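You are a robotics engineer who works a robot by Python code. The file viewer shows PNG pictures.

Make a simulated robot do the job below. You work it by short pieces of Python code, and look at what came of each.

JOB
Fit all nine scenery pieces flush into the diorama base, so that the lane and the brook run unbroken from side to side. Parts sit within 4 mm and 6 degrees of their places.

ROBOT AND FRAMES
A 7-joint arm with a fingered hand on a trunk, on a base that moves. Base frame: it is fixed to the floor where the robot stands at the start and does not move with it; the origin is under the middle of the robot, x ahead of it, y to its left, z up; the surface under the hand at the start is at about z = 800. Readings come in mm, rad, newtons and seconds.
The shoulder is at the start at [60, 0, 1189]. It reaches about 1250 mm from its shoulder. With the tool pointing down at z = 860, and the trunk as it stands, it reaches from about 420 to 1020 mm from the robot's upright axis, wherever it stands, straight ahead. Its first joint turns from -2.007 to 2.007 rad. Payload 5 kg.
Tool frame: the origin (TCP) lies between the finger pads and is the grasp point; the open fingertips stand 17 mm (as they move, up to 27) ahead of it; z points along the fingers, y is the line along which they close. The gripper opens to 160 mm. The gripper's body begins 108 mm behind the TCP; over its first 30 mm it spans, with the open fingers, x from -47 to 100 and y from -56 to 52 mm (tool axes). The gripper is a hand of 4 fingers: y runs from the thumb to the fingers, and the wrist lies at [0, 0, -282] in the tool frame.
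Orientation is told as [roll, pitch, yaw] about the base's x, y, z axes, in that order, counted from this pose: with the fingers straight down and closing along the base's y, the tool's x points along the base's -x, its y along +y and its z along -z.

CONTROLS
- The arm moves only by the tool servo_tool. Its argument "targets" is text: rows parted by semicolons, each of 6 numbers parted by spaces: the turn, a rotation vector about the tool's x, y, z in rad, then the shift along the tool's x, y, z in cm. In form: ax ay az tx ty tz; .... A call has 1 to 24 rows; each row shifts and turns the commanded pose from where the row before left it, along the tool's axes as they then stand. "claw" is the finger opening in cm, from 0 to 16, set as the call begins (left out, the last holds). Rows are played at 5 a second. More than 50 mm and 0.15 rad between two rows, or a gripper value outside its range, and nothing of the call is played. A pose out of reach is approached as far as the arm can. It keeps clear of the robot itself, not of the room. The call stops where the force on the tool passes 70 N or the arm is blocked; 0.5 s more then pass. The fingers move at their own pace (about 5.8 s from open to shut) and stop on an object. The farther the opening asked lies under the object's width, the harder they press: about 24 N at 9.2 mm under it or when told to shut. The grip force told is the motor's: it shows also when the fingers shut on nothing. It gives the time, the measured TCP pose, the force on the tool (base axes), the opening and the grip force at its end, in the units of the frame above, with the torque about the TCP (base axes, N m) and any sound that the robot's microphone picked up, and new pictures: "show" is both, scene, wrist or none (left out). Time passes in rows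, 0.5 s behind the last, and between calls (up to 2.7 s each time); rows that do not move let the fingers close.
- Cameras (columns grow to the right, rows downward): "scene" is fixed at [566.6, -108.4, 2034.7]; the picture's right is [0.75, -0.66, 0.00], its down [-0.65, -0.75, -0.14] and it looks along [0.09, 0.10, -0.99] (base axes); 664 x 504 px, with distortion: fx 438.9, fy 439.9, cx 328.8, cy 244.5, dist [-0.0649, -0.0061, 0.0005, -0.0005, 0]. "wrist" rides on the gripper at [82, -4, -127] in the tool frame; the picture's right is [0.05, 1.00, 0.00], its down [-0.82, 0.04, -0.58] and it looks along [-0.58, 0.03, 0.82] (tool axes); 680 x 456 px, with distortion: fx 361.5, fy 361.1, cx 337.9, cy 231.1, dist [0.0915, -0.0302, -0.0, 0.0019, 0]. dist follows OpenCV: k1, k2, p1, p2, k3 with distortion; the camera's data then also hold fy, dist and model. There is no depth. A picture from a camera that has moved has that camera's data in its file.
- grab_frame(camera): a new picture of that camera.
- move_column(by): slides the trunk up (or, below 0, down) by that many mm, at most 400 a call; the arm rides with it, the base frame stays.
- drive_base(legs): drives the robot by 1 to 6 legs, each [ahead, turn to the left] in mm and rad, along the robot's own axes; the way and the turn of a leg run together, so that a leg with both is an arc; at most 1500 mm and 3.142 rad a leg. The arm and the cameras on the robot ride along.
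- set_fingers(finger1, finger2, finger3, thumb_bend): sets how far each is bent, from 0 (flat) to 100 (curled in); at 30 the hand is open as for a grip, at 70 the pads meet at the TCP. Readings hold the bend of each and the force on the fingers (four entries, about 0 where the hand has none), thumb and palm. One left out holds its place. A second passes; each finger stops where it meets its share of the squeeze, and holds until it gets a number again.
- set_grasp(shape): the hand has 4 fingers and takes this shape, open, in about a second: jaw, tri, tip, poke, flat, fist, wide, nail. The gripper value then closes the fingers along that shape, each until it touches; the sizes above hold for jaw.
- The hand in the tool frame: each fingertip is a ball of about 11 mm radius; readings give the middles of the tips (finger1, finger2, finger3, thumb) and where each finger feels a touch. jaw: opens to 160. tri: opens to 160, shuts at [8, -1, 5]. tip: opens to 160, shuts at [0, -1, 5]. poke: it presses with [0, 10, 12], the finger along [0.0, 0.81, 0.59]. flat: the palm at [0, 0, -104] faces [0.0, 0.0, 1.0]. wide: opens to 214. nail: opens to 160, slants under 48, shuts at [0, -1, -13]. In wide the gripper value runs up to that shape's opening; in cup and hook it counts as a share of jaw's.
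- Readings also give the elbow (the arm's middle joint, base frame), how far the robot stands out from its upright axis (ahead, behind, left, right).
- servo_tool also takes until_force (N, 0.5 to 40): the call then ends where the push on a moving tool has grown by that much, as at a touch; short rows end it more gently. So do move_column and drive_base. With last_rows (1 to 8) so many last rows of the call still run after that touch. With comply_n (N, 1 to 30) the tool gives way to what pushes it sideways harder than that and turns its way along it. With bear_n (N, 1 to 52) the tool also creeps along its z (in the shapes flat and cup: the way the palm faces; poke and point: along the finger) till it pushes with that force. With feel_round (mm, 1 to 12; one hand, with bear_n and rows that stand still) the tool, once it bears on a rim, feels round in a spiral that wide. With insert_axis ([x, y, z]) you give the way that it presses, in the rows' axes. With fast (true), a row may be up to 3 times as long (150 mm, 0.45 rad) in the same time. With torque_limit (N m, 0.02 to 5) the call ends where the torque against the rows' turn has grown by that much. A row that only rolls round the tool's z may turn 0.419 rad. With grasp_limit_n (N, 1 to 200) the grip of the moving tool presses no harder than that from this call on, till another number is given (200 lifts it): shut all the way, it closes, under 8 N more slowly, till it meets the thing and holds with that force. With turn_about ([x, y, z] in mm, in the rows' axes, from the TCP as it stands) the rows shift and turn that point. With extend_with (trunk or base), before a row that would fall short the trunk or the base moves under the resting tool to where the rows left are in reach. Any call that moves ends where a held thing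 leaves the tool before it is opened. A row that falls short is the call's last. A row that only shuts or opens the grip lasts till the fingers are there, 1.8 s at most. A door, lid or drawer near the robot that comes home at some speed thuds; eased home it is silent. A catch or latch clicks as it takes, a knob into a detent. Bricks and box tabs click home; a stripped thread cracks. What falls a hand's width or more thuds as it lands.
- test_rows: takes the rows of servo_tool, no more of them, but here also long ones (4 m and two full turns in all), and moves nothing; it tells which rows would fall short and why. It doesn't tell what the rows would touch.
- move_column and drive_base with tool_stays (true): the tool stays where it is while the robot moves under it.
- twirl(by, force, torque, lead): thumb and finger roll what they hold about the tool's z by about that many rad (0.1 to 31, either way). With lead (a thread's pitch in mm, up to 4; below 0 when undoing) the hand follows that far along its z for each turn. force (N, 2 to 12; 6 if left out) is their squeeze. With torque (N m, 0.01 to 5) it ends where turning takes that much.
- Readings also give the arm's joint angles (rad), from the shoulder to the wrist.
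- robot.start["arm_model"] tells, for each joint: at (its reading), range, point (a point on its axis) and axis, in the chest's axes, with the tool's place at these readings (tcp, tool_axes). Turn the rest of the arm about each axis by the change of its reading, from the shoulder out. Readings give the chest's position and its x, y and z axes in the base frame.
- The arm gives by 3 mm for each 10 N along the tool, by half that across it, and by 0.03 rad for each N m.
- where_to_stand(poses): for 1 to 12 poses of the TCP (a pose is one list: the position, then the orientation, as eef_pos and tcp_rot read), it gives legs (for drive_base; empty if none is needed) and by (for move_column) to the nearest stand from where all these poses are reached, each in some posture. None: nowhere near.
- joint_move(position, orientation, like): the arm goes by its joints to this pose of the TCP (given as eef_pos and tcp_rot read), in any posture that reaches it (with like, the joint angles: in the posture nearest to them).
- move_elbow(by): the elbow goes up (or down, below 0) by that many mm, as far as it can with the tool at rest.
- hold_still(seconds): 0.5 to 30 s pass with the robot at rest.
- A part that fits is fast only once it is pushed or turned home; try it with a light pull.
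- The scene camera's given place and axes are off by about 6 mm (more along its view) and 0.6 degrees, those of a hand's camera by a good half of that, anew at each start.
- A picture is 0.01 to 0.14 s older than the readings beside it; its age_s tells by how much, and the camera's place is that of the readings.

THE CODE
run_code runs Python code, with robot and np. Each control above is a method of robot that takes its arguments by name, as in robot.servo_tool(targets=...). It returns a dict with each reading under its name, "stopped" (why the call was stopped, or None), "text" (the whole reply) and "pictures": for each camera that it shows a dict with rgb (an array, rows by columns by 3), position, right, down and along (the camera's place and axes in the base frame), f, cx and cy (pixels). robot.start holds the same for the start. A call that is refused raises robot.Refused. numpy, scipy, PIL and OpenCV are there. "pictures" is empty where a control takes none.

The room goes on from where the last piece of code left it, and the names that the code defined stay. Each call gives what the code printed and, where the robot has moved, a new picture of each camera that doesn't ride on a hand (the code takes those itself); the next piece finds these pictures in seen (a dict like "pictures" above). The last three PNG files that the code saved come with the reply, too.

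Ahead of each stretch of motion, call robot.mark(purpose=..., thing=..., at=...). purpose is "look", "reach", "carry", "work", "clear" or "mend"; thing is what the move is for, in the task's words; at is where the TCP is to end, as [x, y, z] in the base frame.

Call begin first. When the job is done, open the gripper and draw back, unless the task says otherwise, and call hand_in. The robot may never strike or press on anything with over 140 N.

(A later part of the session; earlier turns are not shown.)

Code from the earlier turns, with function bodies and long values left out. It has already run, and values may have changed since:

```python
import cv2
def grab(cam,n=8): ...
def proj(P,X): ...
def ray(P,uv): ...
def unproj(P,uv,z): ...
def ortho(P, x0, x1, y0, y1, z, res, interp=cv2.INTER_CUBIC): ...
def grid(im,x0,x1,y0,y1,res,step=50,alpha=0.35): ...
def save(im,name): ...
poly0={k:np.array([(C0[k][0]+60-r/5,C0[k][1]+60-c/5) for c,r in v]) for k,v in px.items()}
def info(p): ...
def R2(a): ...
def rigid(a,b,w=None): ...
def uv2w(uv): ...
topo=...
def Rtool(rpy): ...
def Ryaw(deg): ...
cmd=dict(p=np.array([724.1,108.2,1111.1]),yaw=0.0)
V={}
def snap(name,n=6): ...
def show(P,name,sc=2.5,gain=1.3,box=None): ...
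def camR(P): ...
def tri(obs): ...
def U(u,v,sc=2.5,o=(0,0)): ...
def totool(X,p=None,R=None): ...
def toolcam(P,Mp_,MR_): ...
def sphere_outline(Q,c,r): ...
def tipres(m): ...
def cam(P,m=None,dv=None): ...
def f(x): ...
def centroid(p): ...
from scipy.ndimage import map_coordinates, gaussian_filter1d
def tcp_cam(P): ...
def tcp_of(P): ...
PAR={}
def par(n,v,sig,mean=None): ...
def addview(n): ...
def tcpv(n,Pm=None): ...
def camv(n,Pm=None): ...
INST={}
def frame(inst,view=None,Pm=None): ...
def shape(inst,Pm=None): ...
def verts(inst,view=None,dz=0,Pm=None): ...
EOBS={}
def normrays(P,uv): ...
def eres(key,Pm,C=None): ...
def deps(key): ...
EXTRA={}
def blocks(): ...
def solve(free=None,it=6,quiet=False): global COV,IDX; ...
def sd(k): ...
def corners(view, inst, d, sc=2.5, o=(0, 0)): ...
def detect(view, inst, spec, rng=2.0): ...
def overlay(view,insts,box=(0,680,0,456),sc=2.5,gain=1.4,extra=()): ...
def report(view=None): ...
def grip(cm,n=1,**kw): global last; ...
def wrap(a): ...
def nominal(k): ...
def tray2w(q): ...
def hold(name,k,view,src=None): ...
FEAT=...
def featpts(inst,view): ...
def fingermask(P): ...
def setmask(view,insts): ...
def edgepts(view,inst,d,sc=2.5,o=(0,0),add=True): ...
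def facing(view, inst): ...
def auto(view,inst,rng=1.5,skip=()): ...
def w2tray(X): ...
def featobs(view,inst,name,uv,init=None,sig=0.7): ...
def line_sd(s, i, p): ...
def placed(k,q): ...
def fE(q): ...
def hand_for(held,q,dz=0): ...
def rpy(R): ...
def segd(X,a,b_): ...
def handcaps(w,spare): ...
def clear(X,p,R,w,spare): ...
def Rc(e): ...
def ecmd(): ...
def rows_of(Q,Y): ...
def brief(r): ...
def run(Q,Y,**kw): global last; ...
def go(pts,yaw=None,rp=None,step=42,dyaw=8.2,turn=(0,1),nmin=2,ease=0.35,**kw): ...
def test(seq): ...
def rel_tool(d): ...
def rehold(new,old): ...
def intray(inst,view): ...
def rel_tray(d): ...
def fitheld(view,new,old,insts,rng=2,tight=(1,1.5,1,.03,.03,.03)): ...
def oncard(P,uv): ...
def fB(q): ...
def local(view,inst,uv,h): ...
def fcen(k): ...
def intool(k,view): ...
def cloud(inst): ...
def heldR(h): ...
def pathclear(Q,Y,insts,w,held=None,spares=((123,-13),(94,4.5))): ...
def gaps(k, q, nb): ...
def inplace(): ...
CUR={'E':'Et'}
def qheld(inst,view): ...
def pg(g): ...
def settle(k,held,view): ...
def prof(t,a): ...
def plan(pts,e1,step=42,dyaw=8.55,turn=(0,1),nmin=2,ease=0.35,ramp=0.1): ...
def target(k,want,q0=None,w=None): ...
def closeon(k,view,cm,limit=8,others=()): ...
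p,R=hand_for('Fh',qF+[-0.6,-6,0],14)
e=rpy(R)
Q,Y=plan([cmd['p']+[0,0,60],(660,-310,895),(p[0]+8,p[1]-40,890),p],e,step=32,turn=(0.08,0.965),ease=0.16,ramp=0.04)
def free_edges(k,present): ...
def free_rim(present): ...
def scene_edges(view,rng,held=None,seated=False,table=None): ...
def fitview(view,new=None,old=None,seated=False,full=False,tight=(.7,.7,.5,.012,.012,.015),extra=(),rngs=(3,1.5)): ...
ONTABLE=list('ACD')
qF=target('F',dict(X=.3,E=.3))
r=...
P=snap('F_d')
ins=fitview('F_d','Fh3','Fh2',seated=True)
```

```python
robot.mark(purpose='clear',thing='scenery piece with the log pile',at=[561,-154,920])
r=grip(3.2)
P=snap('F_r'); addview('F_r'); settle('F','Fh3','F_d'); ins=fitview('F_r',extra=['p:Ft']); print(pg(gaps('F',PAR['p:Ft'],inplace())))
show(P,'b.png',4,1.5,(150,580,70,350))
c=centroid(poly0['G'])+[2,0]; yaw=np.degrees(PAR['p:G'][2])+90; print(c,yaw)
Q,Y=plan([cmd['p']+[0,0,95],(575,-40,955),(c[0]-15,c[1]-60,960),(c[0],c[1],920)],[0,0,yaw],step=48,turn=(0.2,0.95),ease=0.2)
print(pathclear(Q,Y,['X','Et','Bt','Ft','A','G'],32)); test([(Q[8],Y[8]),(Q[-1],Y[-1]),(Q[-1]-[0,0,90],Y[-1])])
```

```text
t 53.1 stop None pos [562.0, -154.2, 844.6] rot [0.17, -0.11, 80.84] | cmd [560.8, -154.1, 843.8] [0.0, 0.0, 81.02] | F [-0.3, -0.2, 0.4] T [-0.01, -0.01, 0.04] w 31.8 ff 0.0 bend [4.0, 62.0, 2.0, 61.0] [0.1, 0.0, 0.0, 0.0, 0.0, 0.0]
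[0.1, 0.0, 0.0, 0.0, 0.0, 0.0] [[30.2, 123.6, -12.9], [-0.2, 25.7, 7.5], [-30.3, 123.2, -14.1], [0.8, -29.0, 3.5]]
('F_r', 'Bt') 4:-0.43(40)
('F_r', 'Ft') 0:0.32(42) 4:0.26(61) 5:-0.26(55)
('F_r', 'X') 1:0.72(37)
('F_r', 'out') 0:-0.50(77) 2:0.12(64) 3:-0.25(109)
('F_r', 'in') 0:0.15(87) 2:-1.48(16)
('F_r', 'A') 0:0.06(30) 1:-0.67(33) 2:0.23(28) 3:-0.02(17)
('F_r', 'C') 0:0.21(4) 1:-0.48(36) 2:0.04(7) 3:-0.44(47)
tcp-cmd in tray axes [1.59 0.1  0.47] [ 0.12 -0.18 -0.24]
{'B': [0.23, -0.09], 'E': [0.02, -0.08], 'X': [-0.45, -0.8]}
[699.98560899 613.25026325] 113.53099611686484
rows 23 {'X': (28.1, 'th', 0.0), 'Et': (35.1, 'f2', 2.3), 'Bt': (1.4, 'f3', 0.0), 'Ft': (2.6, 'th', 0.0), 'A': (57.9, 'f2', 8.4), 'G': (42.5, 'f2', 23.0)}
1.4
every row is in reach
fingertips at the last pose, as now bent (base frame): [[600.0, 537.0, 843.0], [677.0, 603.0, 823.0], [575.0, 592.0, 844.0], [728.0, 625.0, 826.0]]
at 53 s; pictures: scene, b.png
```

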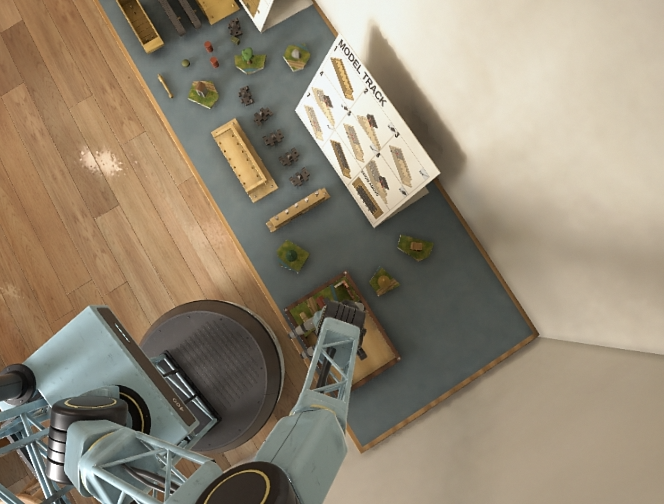

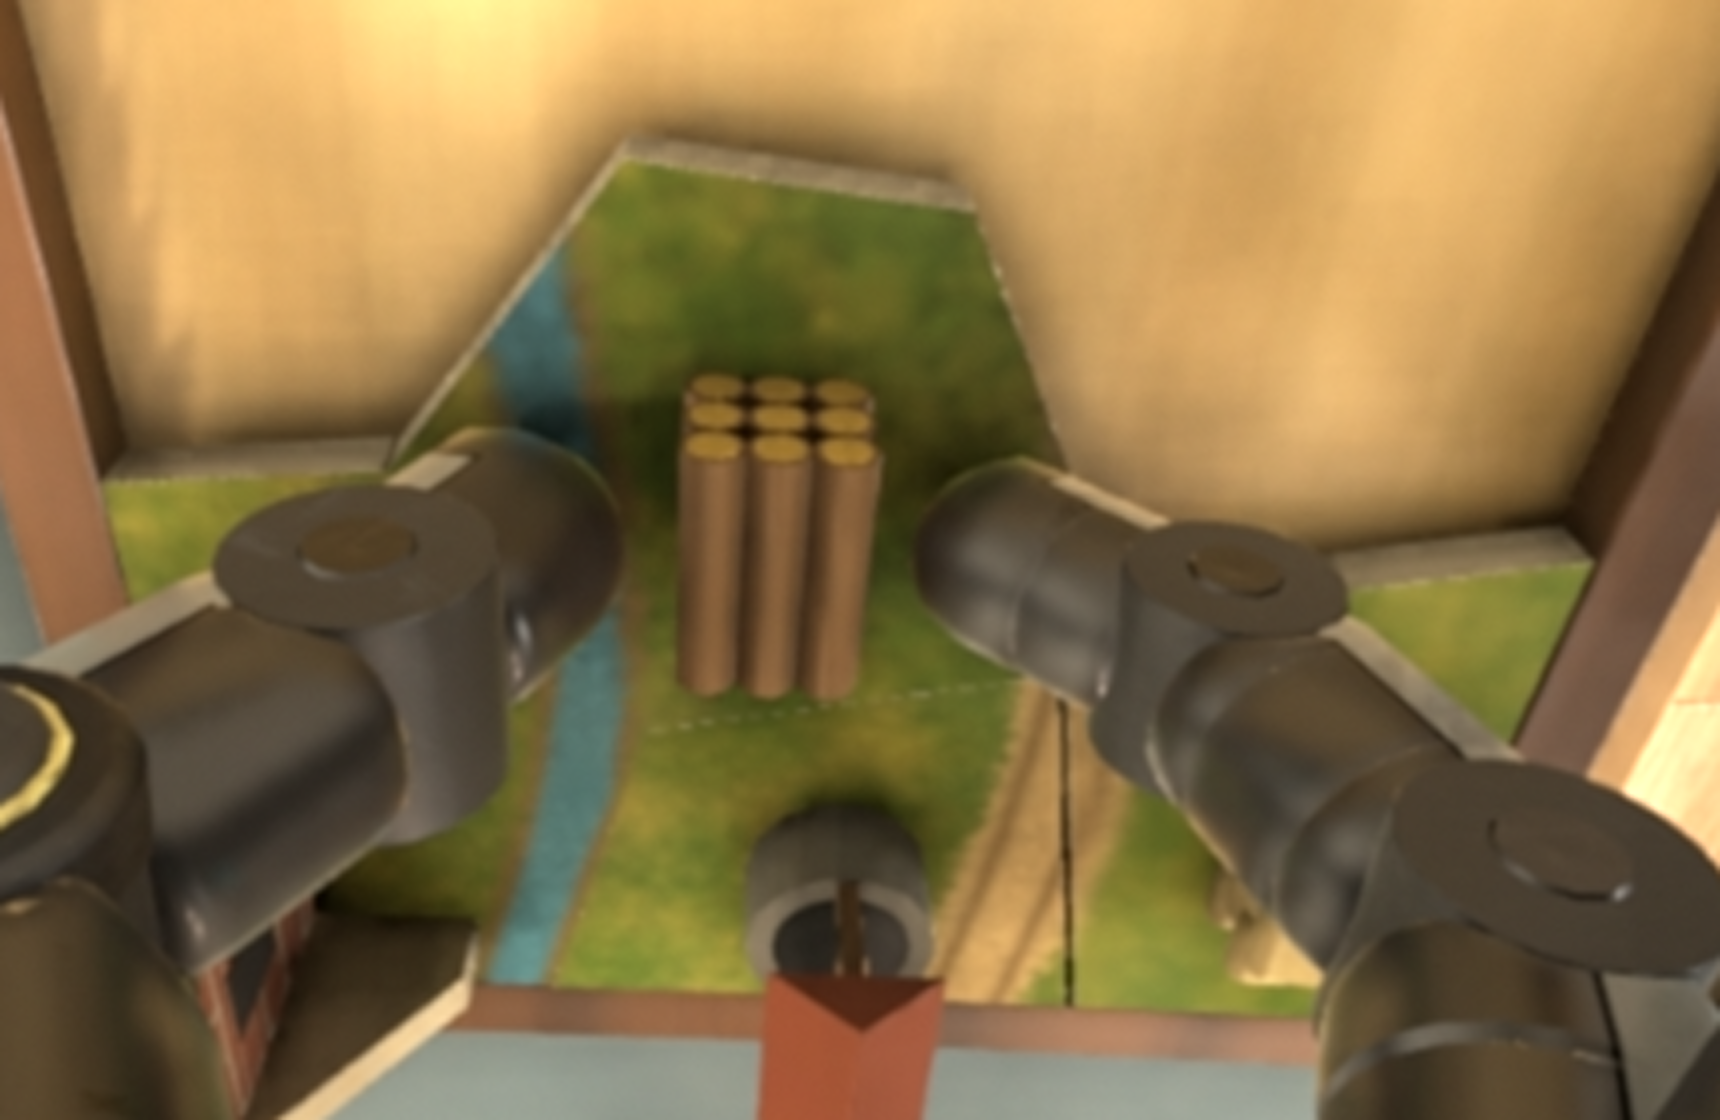

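```python
robot.mark(purpose='reach',thing='scenery piece with the tower',at=[700,613,835])
r=run(Q,Y,claw=4.2); print(r['elbow'],r['stands out'],r['joint angles'])
P=snap('G_h'); addview('G_h'); save(overlay('G_h',['G']),'a.png')
```

```text
t 58.4 stop None pos [700.3, 612.8, 920.2] rot [0.0, -0.11, 113.62] | cmd [700.0, 613.3, 920.0] [0.0, 0.0, 113.53] | F [-0.2, 0.2, 0.0] T [0.01, -0.03, 0.03] w 41.4 ff 0.1 bend [1.0, 60.0, 2.0, 59.0] [0.1, 0.0, 0.0, 0.0, 0.0, 0.0]
[484.2, 226.3, 1337.8] [785.0, 310.0, 673.0, 350.0] [-0.428, 1.213, 0.803, 0.988, -0.803, 1.211, -2.429]
at 58 s; pictures: scene, a.png
```

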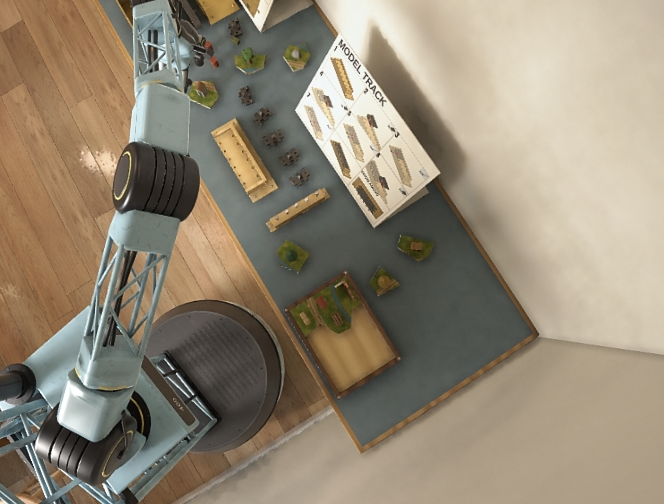

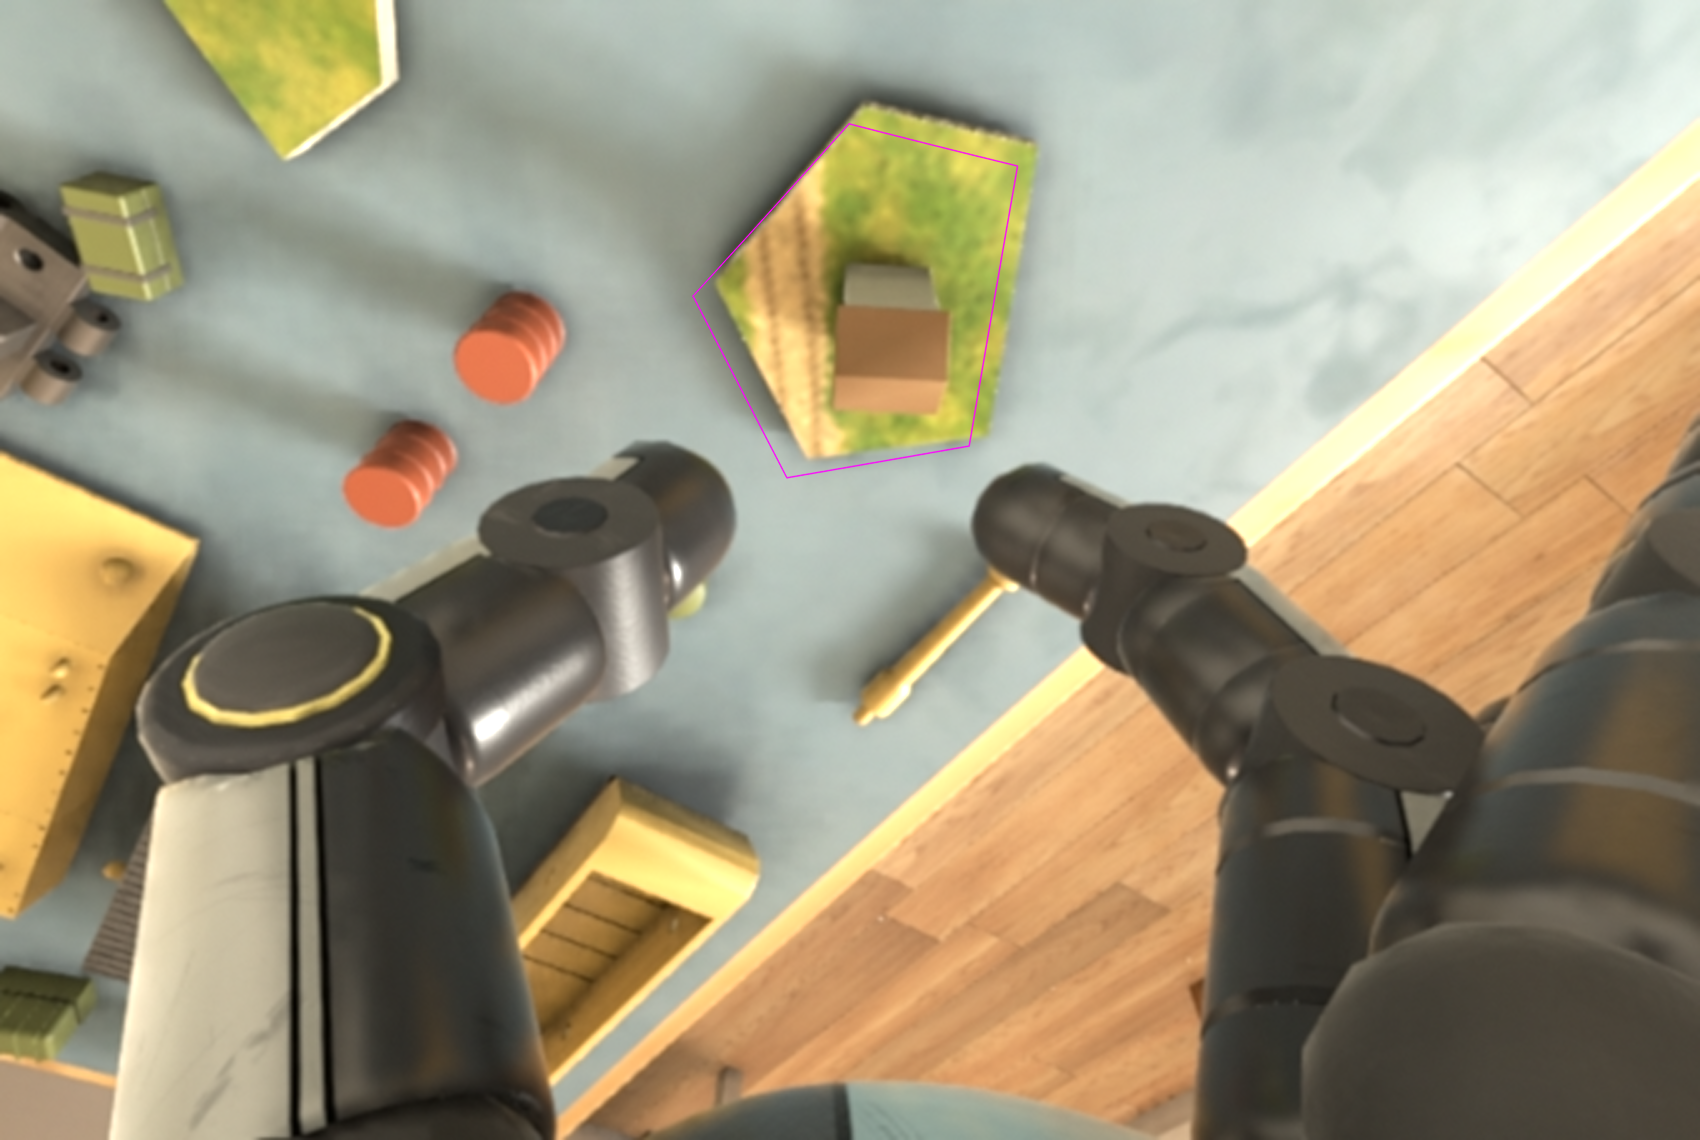

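```python
corners('G_h','G',{0:(807,458),1:(716,280),2:(862,108),3:(1038,146),4:(988,436)}); corners('G_h','H',{4:(284,158),3:(380,82)}); solve(['v:G_h','p:G','s:G','p:H'],quiet=True)
FEAT['G']=(13,14,50); setmask('G_h',['G'])
for key,o_ in EOBS.items():
    if key[1] in('in','out'): o_['w']=o_['w']*np.where(o_['e']==2,0.25,0.5)
_detect=detect
def detect(view,inst,spec,rng=2.0):
    _detect(view,inst,spec,rng)
    if inst in('in','out') and (view,inst) in EOBS: o_=EOBS[(view,inst)]; o_['w']=o_['w']*np.where(o_['e']==2,0.25,0.5)
EXTRA['flush']=(['zr','zb'],lambda Pm:(Pm['zr']-Pm['zb'])/1.5)
for _ in range(2): auto('G_h','G'); auto('G_h','H',2.5); solve(it=2)
report(['G_h','F_r']); print(info(shape('G')),centroid(shape('G')),PAR['zr'],PAR['dim'])
for k in CUR: print(k,pg(gaps(k,PAR['p:'+CUR[k]],inplace())))
print('foot',local('G_h','G',[U(*q) for q in [(848,264),(930,268)]],0))
for h in (35,40,45,50): print(h,local('G_h','G',[U(*q) for q in [(839,305),(949,311),(834,410),(937,415),(835,374),(948,380)]],h))
qG=target('G',dict(B=.2,front=.2)); print(placed('G',qG).round(1).tolist())
save(overlay('G_h',['G','H'],(240,440,30,200),7),'a.png')
```

```text
cost 361.3 mount [ 3.6064 -1.4315 -4.7521  0.0058 -0.0049  0.0016] zt [810.2] th [8.5] zb [823.9]
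cost 360.7 mount [ 3.5967 -1.4275 -4.7554  0.0058 -0.0048  0.0015] zt [810.2] th [8.5] zb [823.9]
('F_r', 'Bt') 4:-0.23(40)
('F_r', 'Ft') 0:0.16(42) 4:0.12(61) 5:-0.13(55)
('F_r', 'X') 1:0.59(37)
('F_r', 'out') 0:-0.40(77) 2:-0.51(64) 3:-0.34(109)
('F_r', 'in') 0:0.12(87) 2:-2.38(16)
('F_r', 'A') 0:0.03(30) 1:-0.46(33) 2:0.18(28) 3:-0.11(17)
('F_r', 'C') 0:0.07(4) 1:-0.21(36) 2:0.04(7) 3:-0.15(47)
('G_h', 'G') 0:0.00(49) 1:0.01(55) 2:-0.01(36) 3:0.00(74) 4:0.01(44)
('G_h', 'H') 2:0.00(18) 3:-0.00(18) 4:0.04(26)
v0<106> 57.5 v1<112> 57.1 v2<121> 42.9 v3<99> 76.8 v4<101> 54.0 [-0.3918275  -0.36013477] [823.48943652] [260.09488006 179.49118817  11.72604329]
E {'X': [0.38, 0.46], 'F': [0.07, 0.1], 'B': [1.05, 0.69], 'left': [0.29, -0.06]}
B {'front': [0.41, 0.36], 'left': [0.34, 0.2], 'E': [0.69, 1.06], 'F': [-0.12, 0.16]}
F {'B': [0.17, -0.14], 'E': [0.1, 0.07], 'X': [-0.25, -0.54]}
foot [[9.6, -10.7], [-11.9, -10.6]]
35 [[11.6, -11.9], [-13.8, -11.6], [11.7, 14.2], [-13.9, 14.3], [11.9, 4.8], [-15.5, 5.1]]
40 [[11.6, -13.6], [-13.1, -13.4], [11.7, 11.9], [-13.2, 12.0], [11.9, 2.7], [-14.8, 2.9]]
45 [[11.6, -15.3], [-12.5, -15.1], [11.8, 9.5], [-12.6, 9.6], [11.9, 0.6], [-14.2, 0.8]]
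50 [[11.7, -17.0], [-11.9, -16.8], [11.8, 7.2], [-12.0, 7.3], [11.9, -1.5], [-13.5, -1.3]]
G target [-145.07 -120.35] 0.67 {'F': [0.89, 0.96], 'front': [0.15, 0.25], 'B': [0.26, 0.14]}
[[-126.3, -73.6], [-99.9, -124.6], [-137.0, -168.0], [-179.3, -160.9], [-179.2, -84.1]]
at 58 s; pictures: a.png
```

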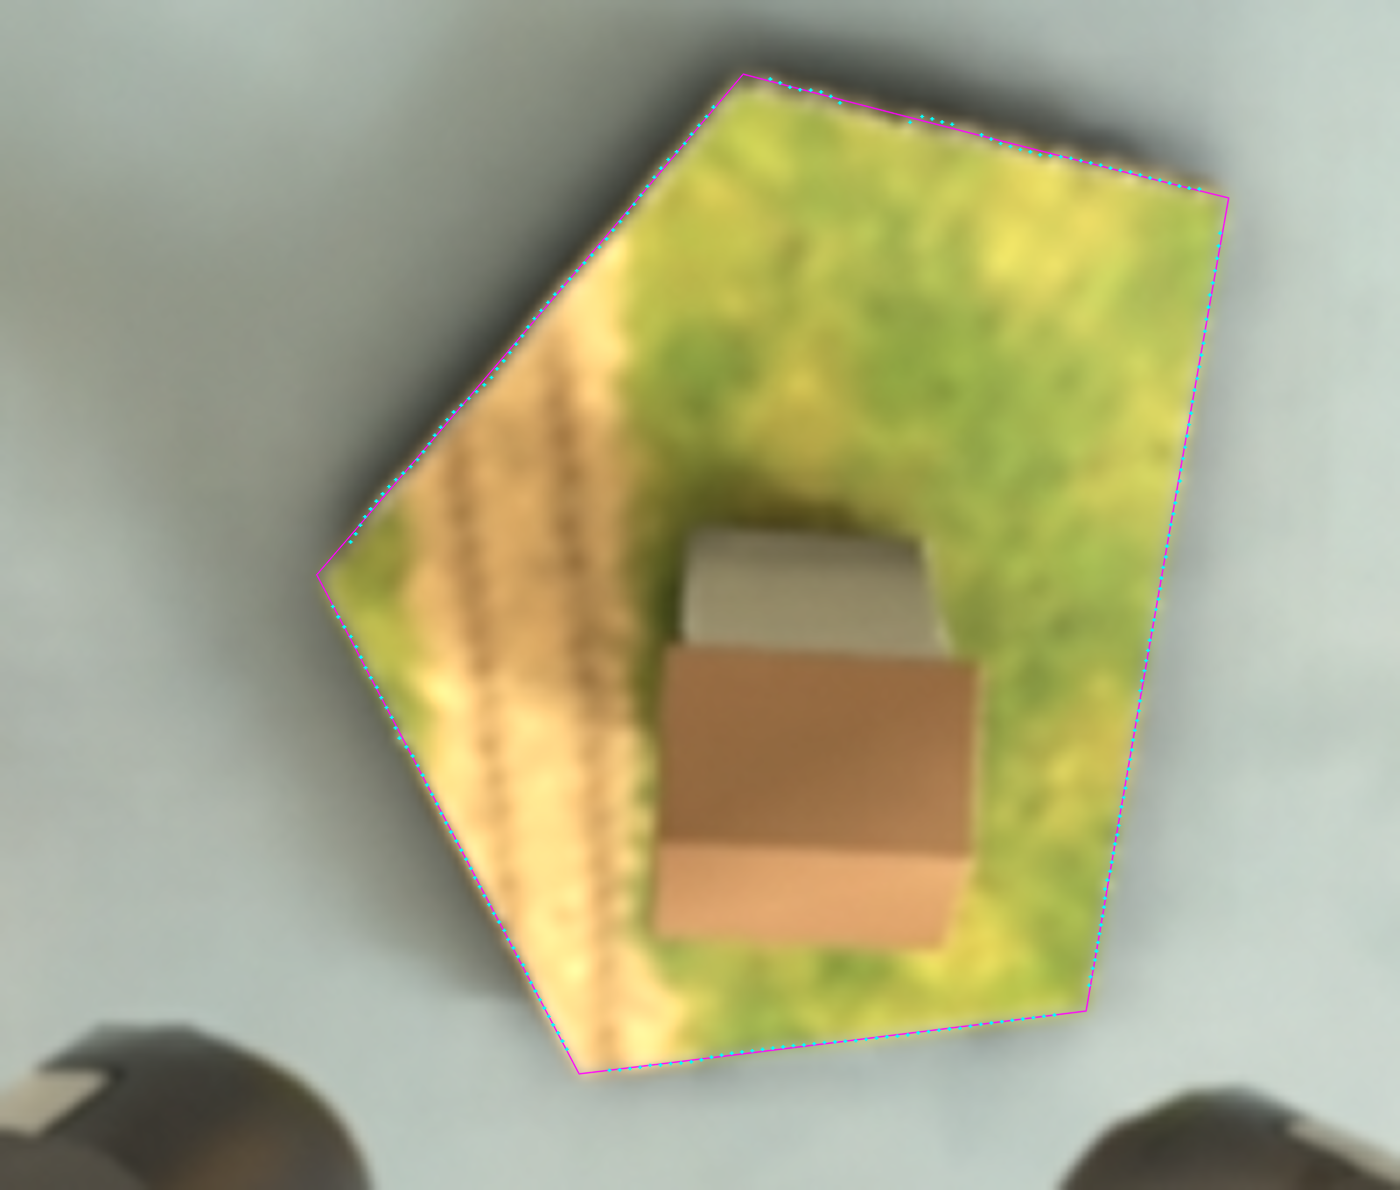

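```python
FEAT['G']=(13,13,47)
def descend(k,yaw,dz,claw,others=(),off=(0,0),step=15):
    c=fcen(k)+off; z=PAR['zt'][0]+dz
    r=go([(c[0],c[1],cmd['p'][2]-0.35*(cmd['p'][2]-z)),(c[0],c[1],z+0.3*(cmd['p'][2]-z)),(c[0],c[1],z)],yaw,step=step,claw=claw,ease=0.42,turn=(0,.6))
    n=k+'_l'; snap(n); addview(n); setmask(n,[k]+list(others))
    for g_ in (3.5,2,1.5):
        for i in [k]+list(others): auto(n,i,g_)
        solve(['v:'+n],quiet=True)
    report([n]); d=intool(k,n); print('centre in tool',d); save(overlay(n,[k],(200,480,50,300),4),'a.png'); return d
d=descend('G',np.degrees(PAR['p:G'][2]-qG[2])+90+0.4,28.5,3.8,step=18)
if abs(d[0])<3 and abs(d[1])<2.5: closeon('G','G_l',1.2)
```

```text
t 60.5 stop None pos [696.0, 607.0, 839.1] rot [0.0, -0.11, 113.62] | cmd [695.3, 606.5, 838.7] [0.0, 0.0, 113.52] | F [-0.3, 0.4, 0.4] T [0.0, 0.0, 0.03] w 39.6 ff 0.0 bend [2.0, 61.0, 2.0, 60.0] [0.0, 0.1, 0.0, 0.0, 0.0, 0.0]
('G_l', 'G') 0:0.43(17) 1:-0.71(75) 2:0.96(54) 3:-0.17(50) 4:-0.06(19)
centre in tool [-0.14  0.57 28.28]
t 61.8 stop None pos [696.2, 607.3, 838.6] rot [-0.11, -0.11, 113.62] | cmd [695.3, 606.5, 838.7] [0.0, 0.0, 113.52] | F [0.6, -1.0, -0.5] T [-0.02, -0.03, 0.01] w 20.7 ff 8.5 bend [15.0, 66.0, 14.0, 65.0] [0.0, 5.7, 0.0, 0.0, 5.8, 0.1]
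[0.0, 5.7, 0.0, 0.0, 5.8, 0.1] [[30.0, 108.4, -1.2], [0.9, 19.1, 5.1], [-29.9, 110.3, -3.8], [-0.1, -21.8, 3.8]]
['mean force: [-0.06, -0.08, 0.11]', 'touch: [-, [0.4, 10.4, 4.9], -, [-0.5, -10.7, 3.9]]']
('G_g', 'Gh') 0:0.20(9) 1:-0.34(74) 2:0.58(63) 3:-0.21(49) 4:-0.05(23)
[-0.54477121 -1.02568959 27.73566146] [  1.17071286   0.63490951 -89.17617736]
at 62 s; pictures: scene, a.png, b.png
```

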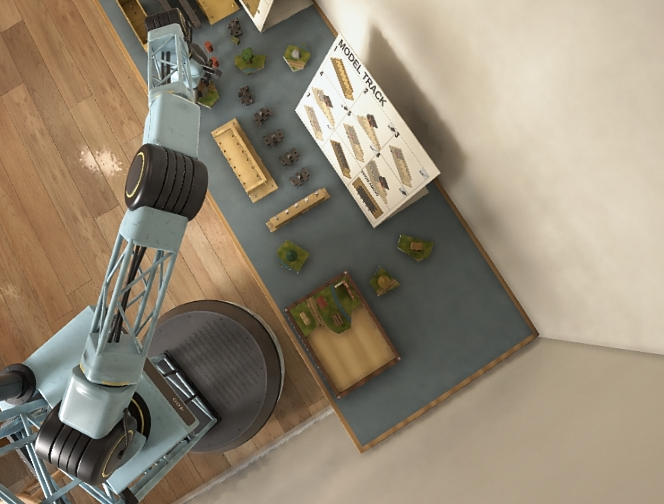

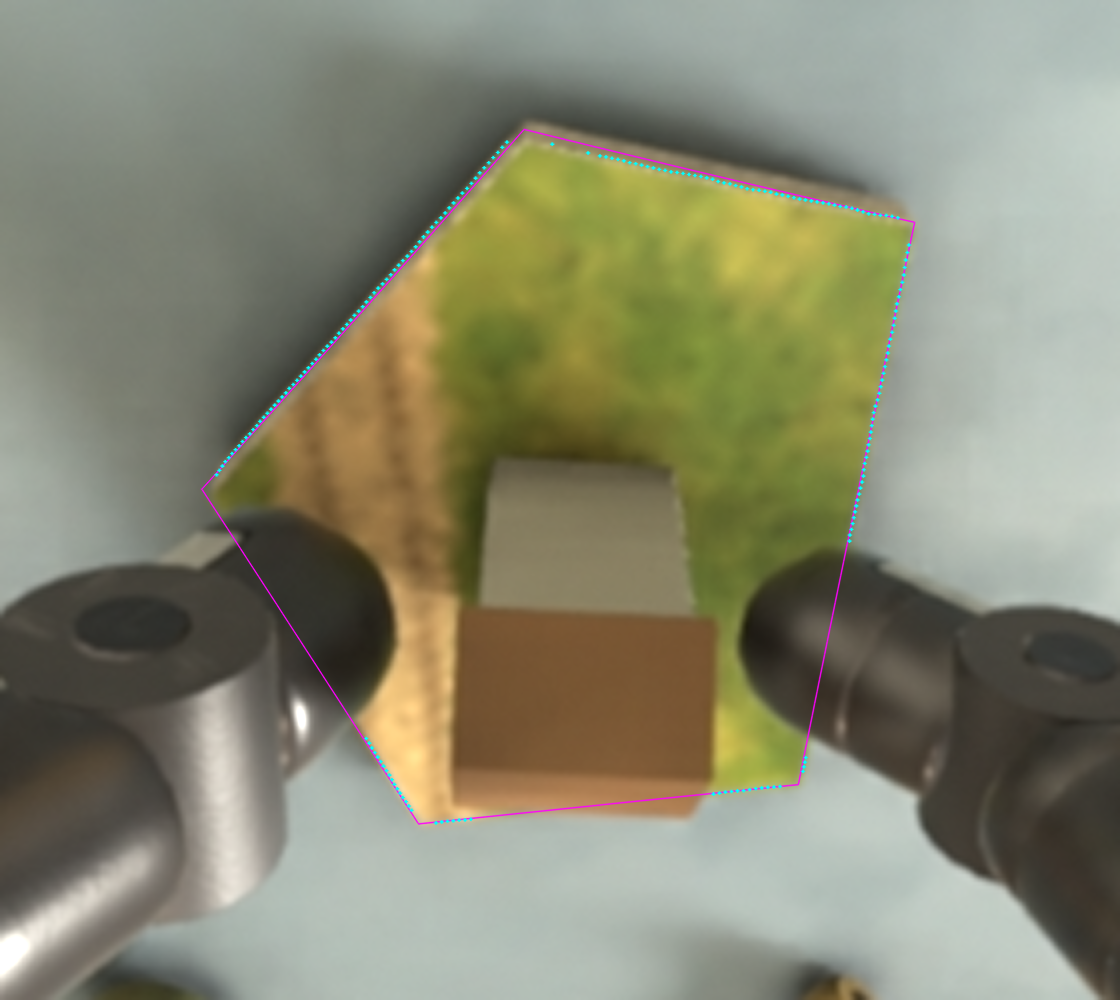

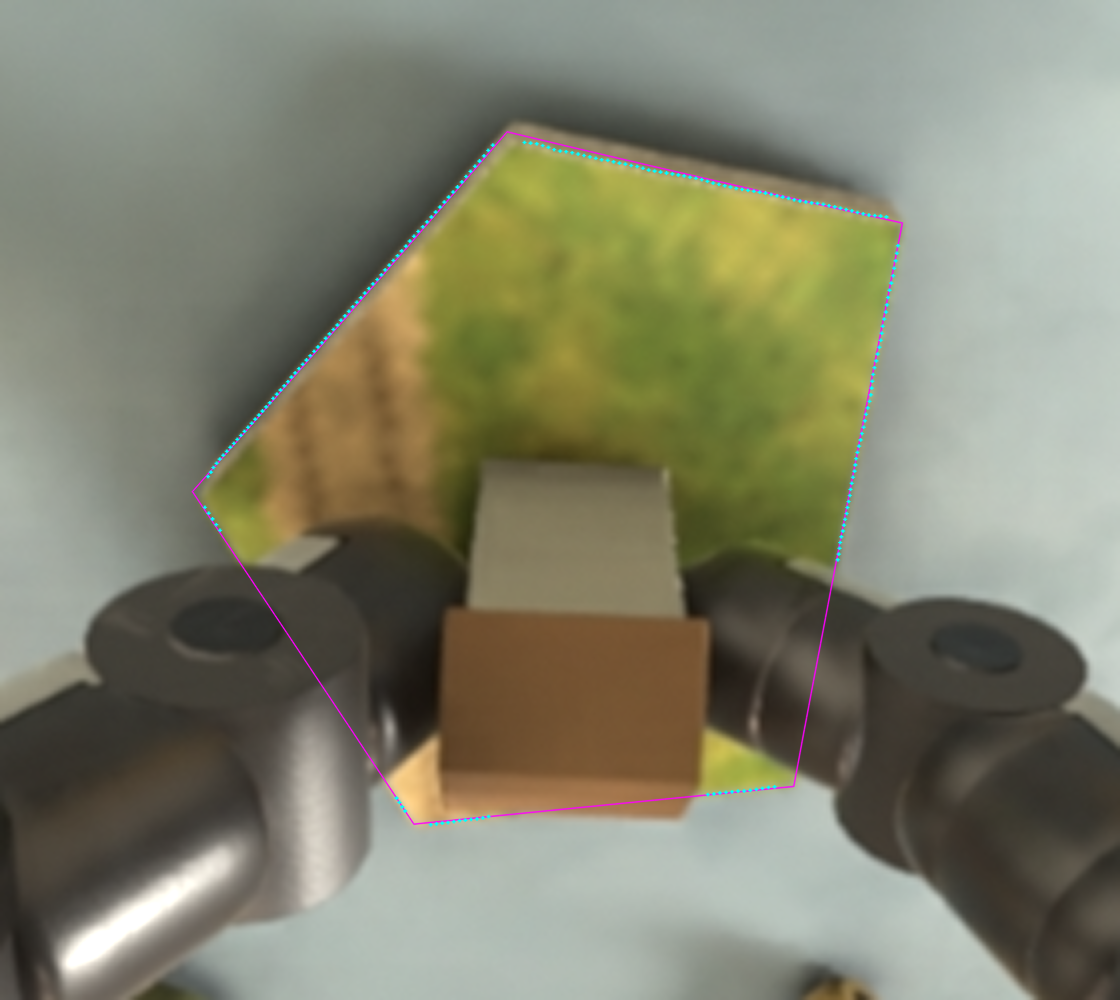

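```python
def _detect(view,inst,spec,rng=2.0):
    C=camv(view); im=V[view]['rgb']
    if 'ycc' not in V[view]:
        from scipy.ndimage import spline_filter
        y_=cv2.cvtColor(im.astype(np.float32),cv2.COLOR_RGB2YCrCb); V[view]['ycc']=[spline_filter(y_[...,c],3,mode='mirror') for c in range(3)]
    ycc=V[view]['ycc']; UV=[];E=[];Lw=[];Wt=[]; fc=facing(view,inst); ontable=INST[inst]['kind']=='table' or view.endswith('_g') and INST[inst]['kind']=='held'
    for e_,segs in spec.items():
        low=e_>=100; e=e_%100; X=verts(inst,view,-PAR['th'][0]*low); A,B=X[e],X[(e+1)%len(X)]
        amb=inst not in('in','out') and 0.2<fc[e]<3.6
        if amb and not ontable: continue
        L=np.linalg.norm(proj(C,A)-proj(C,B)); L=min(L,900); t=np.linspace(0,1,int(L/1.5)+2); ok=np.zeros(len(t),bool)
        for a,b_ in (segs or [(0,1)]): ok|=(t>=a)&(t<=b_)
        t=t[ok&(t*L>3)&((1-t)*L>3)]; Xs=A+t[:,None]*(B-A); p=proj(C,Xs); tg=proj(C,Xs+(B-A)*1e-3)-p; tg/=np.linalg.norm(tg,axis=1)[:,None]; nr=np.c_[tg[:,1],-tg[:,0]]
        dd=Xs-C['position']; ok=(p[:,0]>5)&(p[:,0]<674)&(p[:,1]>5)&(p[:,1]<450)&(dd@C['along']>0.6*np.linalg.norm(dd,axis=1)); p,nr,t,Xs=p[ok],nr[ok],t[ok],Xs[ok]
        if 'mask' in V[view] and len(p):
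            ok=V[view]['mask'](p,Xs,inst); p,nr,t=p[ok],nr[ok],t[ok]
        if len(p)<4: continue
        ss=np.arange(-6,6.01,0.1); q=p[:,None]+ss[None,:,None]*nr[:,None]
        pr=np.stack([map_coordinates(ycc[c],[q[...,1],q[...,0]],order=3,mode='mirror',prefilter=False) for c in range(3)],-1)
        pr=gaussian_filter1d(pr,0.8,axis=0); gr=gaussian_filter1d(pr,5,axis=1,order=1)*10; gm=np.sqrt((gr**2*([0,2,2] if amb else [1,2,2])).sum(-1))
        pk=np.zeros_like(gm); pk[:,1:-1]=gm[:,1:-1]*((gm[:,1:-1]>=gm[:,2:])&(gm[:,1:-1]>=gm[:,:-2])); sc=pk*np.exp(-.5*(ss/rng)**2)*(np.abs(ss)<=rng*1.3)
        j=sc.argmax(1); ok=sc.max(1)>2.0; off=ss[j]
        if ok.sum()<4: continue
        w=ok*1.0/(1+((off-np.median(off[ok]))/1.0)**2)
        for _ in range(10): co=np.polyfit(t,off,1,w=np.sqrt(w)+1e-9); rr=off-np.polyval(co,t); w=ok/(1+(rr/0.3)**2)
        ok&=np.abs(rr)<0.7
        if ok.sum()<4: continue
        UV+=list((p+off[:,None]*nr)[ok]); m=int(ok.sum()); E+=[e]*m; Lw+=[low*1.]*m; Wt+=[1/np.sqrt(0.4**2+m*(1.0 if low else 0.35 if amb else 0.15)**2)]*m
    if UV: EOBS[(view,inst)]=dict(uv=np.array(UV),d=normrays(V[view],UV),e=np.array(E),low=np.array(Lw),w=np.array(Wt))
    else: EOBS.pop((view,inst),None)
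for g_ in (2.5,1.5):
    auto('G_h','G',g_); auto('G_l','G',g_); auto('G_g','Gh',g_); solve(['v:G_h','v:G_l','p:G','s:G','p:Gh'],quiet=True)
report(['G_h','G_l','G_g']); print(info(shape('G')),PAR['p:Gh'][:3],np.degrees(PAR['p:Gh'][3:]))
qG=target('G',dict(B=.2,front=.2))
p,R=hand_for('Gh',qG+[2.2,-8,0],14); e=rpy(R); print(e); e[:2]=0
Q,Y=plan([cmd['p']+[0,0,95],(650,500,945),(p[0]-4,p[1]+30,950),(p[0],p[1],905),p],e,step=49.5,turn=(0.15,0.85),ease=0.17)
assert pathclear(Q,Y,['X','Et','Bt','Ft','A'],21,'Gh')>6 and len(Q)<=25
robot.mark(purpose='carry',thing='scenery piece with the sentry box',at=[float(v) for v in hand_for('Gh',qG)[0]])
r=run(Q,Y); print(r['elbow'],r['stands out'])
P=snap('G_p'); ins=fitview('G_p','Gh2','Gh',tight=(1,1,1,.03,.03,.03)); save(overlay('G_p',ins),'a.png')
```

```text
('G_h', 'G') 0:-0.03(49) 1:0.11(57) 2:-0.07(43) 3:-0.02(74) 4:0.02(44)
('G_h', 'H') 2:0.03(18) 3:-0.02(18) 4:0.02(26)
('G_l', 'G') 0:0.05(17) 1:-0.12(61) 2:0.01(62) 3:0.03(50) 4:-0.01(20)
('G_g', 'Gh') 0:-0.02(9) 1:-0.00(49) 2:-0.00(62) 3:-0.01(49) 4:0.01(24)
v0<106> 57.7 v1<111> 56.5 v2<123> 42.4 v3<98> 76.8 v4<101> 54.0 [-0.78949039 -0.61058664 28.20299429] [  0.07886184   0.01754699 -89.50731458]
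G target [-145.14 -120.21] 0.59 {'F': [0.96, 1.02], 'front': [0.19, 0.21], 'B': [0.21, 0.19]}
[-0.07886184 -0.01754698 81.04036534]
rows 23 {'X': (59.0, 'tile', 17.5), 'Et': (28.5, 'tile', 19.4), 'Bt': (22.4, 'tile', 20.7), 'Ft': (19.8, 'tile', 20.7), 'A': (29.4, 'tile', 15.9)}
t 66.8 stop None pos [493.3, -183.6, 867.3] rot [-0.11, 0.17, 80.84] | cmd [492.7, -183.3, 866.1] [0.0, 0.0, 81.04] | F [0.3, -0.5, -1.0] T [0.0, 0.02, -0.01] w 19.7 ff 8.2 bend [24.0, 66.0, 27.0, 65.0] [0.0, 5.8, 0.0, 0.1, 5.9, 0.0]
[290.3, -247.6, 1557.8] [573.0, 310.0, 350.0, 350.0]
('G_p', 'Ft') 4:-0.17(42) 5:0.11(26)
('G_p', 'X') 1:0.05(34)
('G_p', 'out') 0:-0.15(146) 2:-0.07(177) 3:-0.10(79)
('G_p', 'in') 0:0.39(136) 2:-0.86(14)
('G_p', 'A') 0:0.01(22) 1:-0.29(21) 2:0.01(27) 3:-0.26(13) 4:0.03(4)
('G_p', 'C') 3:0.39(21)
('G_p', 'Gh2') 0:-0.01(20) 2:0.01(62) 3:-0.02(50) 4:0.04(12)
(array([-141.11989244, -127.96466181,   14.74491987]), array([-0.9471271 , -0.50538126,  0.39292892])) {'F': [0.85, 1.11], 'front': [4.07, 4.35], 'B': [8.5, 8.67]}
tcp-cmd in tray axes [1.79 0.13 0.93] [-0.07  0.15 -0.2 ]
at 67 s; pictures: scene, a.png
```

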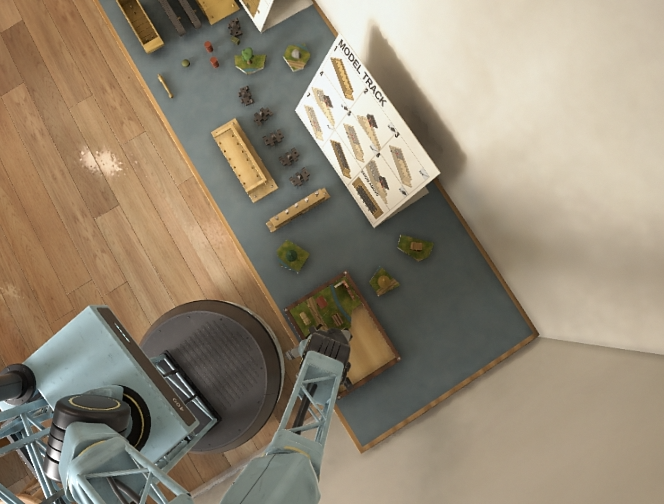

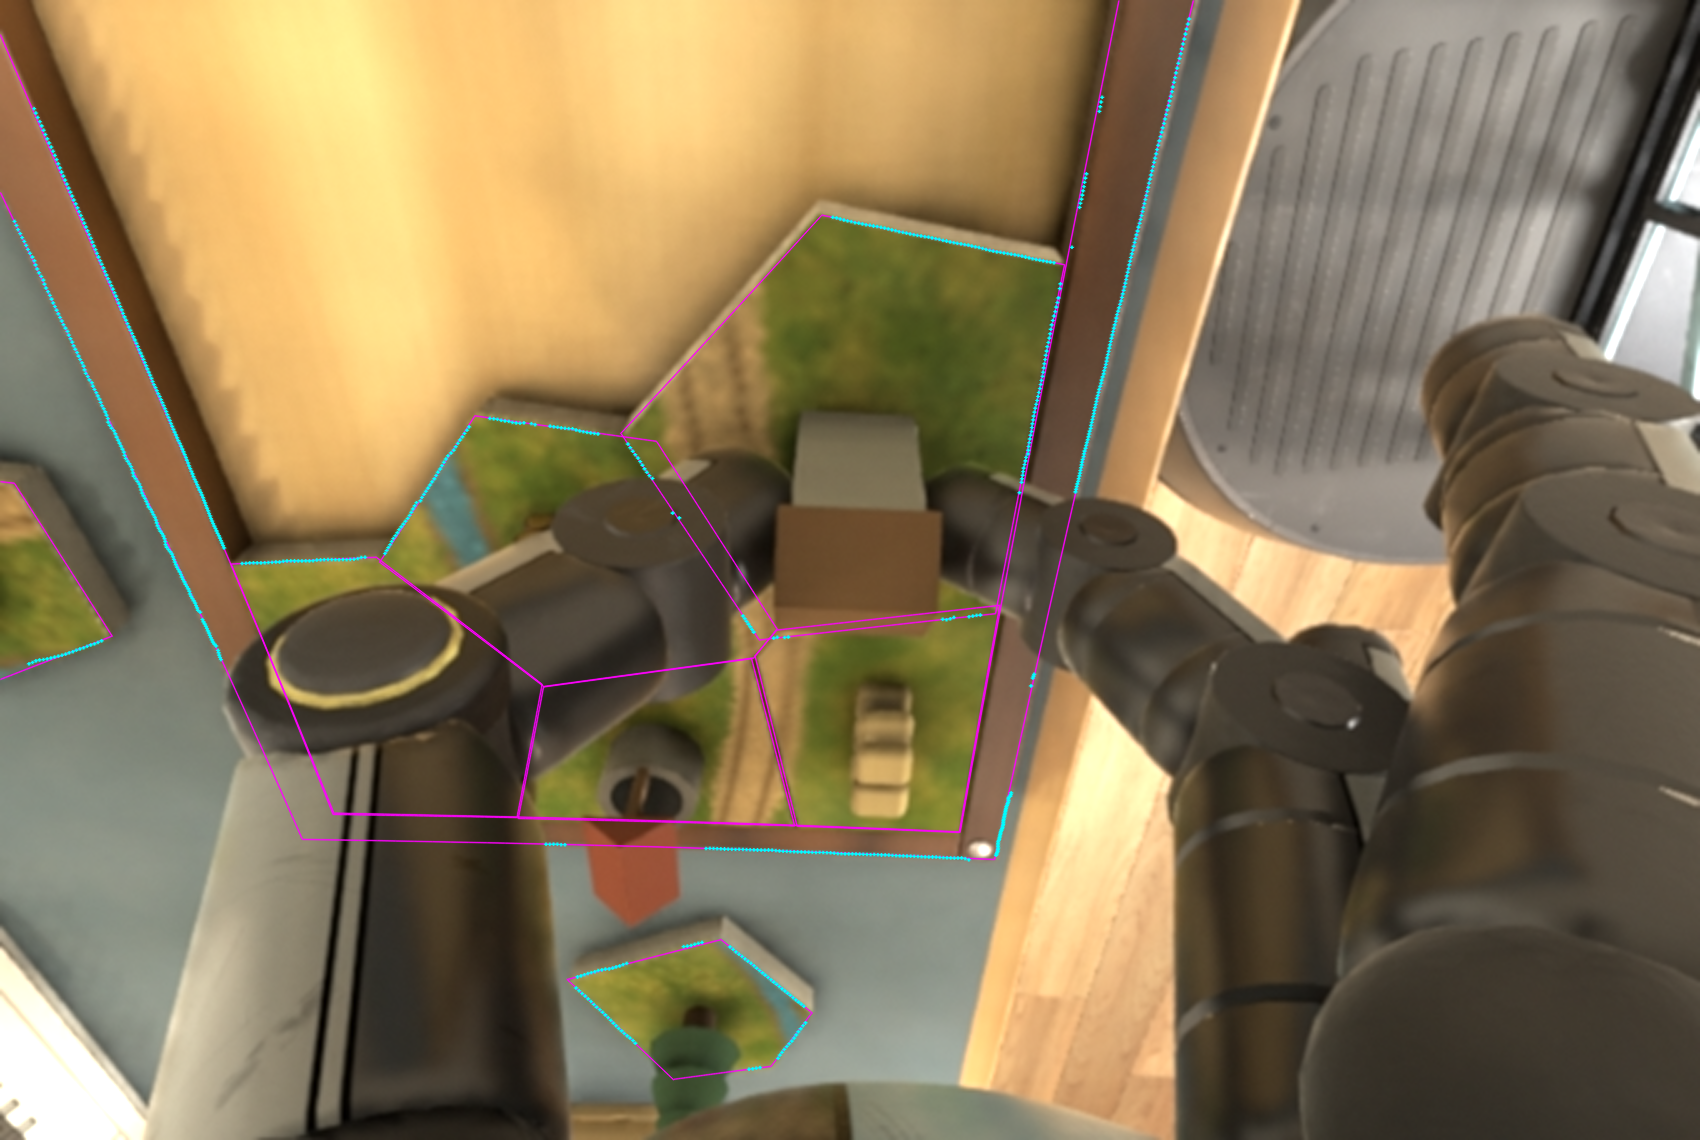

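```python
r=go([rel_tray([-1.8,0,-3]),rel_tray([-1.9,0.2,-10]),rel_tray([-2.3,1.5,-12.6]),rel_tray([-4.5,7.3,-12.9]),rel_tray([-4.9,8.9,-14.3])],step=4,ease=0.2)
P=snap('G_d'); ins=fitview('G_d','Gh3','Gh2',seated=True)
show(P,'b.png',4,1.5,(100,530,60,350))
```

```text
t 68.4 stop None pos [489.3, -173.9, 854.3] rot [-0.23, 0.29, 80.84] | cmd [489.3, -173.7, 851.8] [0.0, 0.0, 81.04] | F [1.5, -2.5, 0.2] T [-0.01, 0.01, -0.01] w 19.7 ff 7.5 bend [24.0, 66.0, 27.0, 65.0] [0.0, 5.5, 0.1, 0.1, 7.5, 0.0]
('G_d', 'Ft') 4:-0.21(46) 5:0.04(47)
('G_d', 'X') 1:0.03(38)
('G_d', 'out') 0:-0.10(78) 2:-0.10(205) 3:-0.05(82)
('G_d', 'in') 0:0.47(84) 2:-0.77(42)
('G_d', 'A') 0:0.10(18) 1:0.23(24) 2:0.03(20) 3:0.02(14) 4:-0.14(4)
('G_d', 'Gh3') 2:-0.00(62)
(array([-146.40007925, -119.53403965,    1.18267651]), array([-1.06262052, -0.59976736,  0.36647898])) {'F': [1.64, 1.92], 'front': [-1.23, -0.91], 'B': [-0.8, -0.61]}
tcp-cmd in tray axes [ 1.39 -0.07  1.69] [-0.17  0.31 -0.16]
at 68 s; pictures: scene, b.png
```

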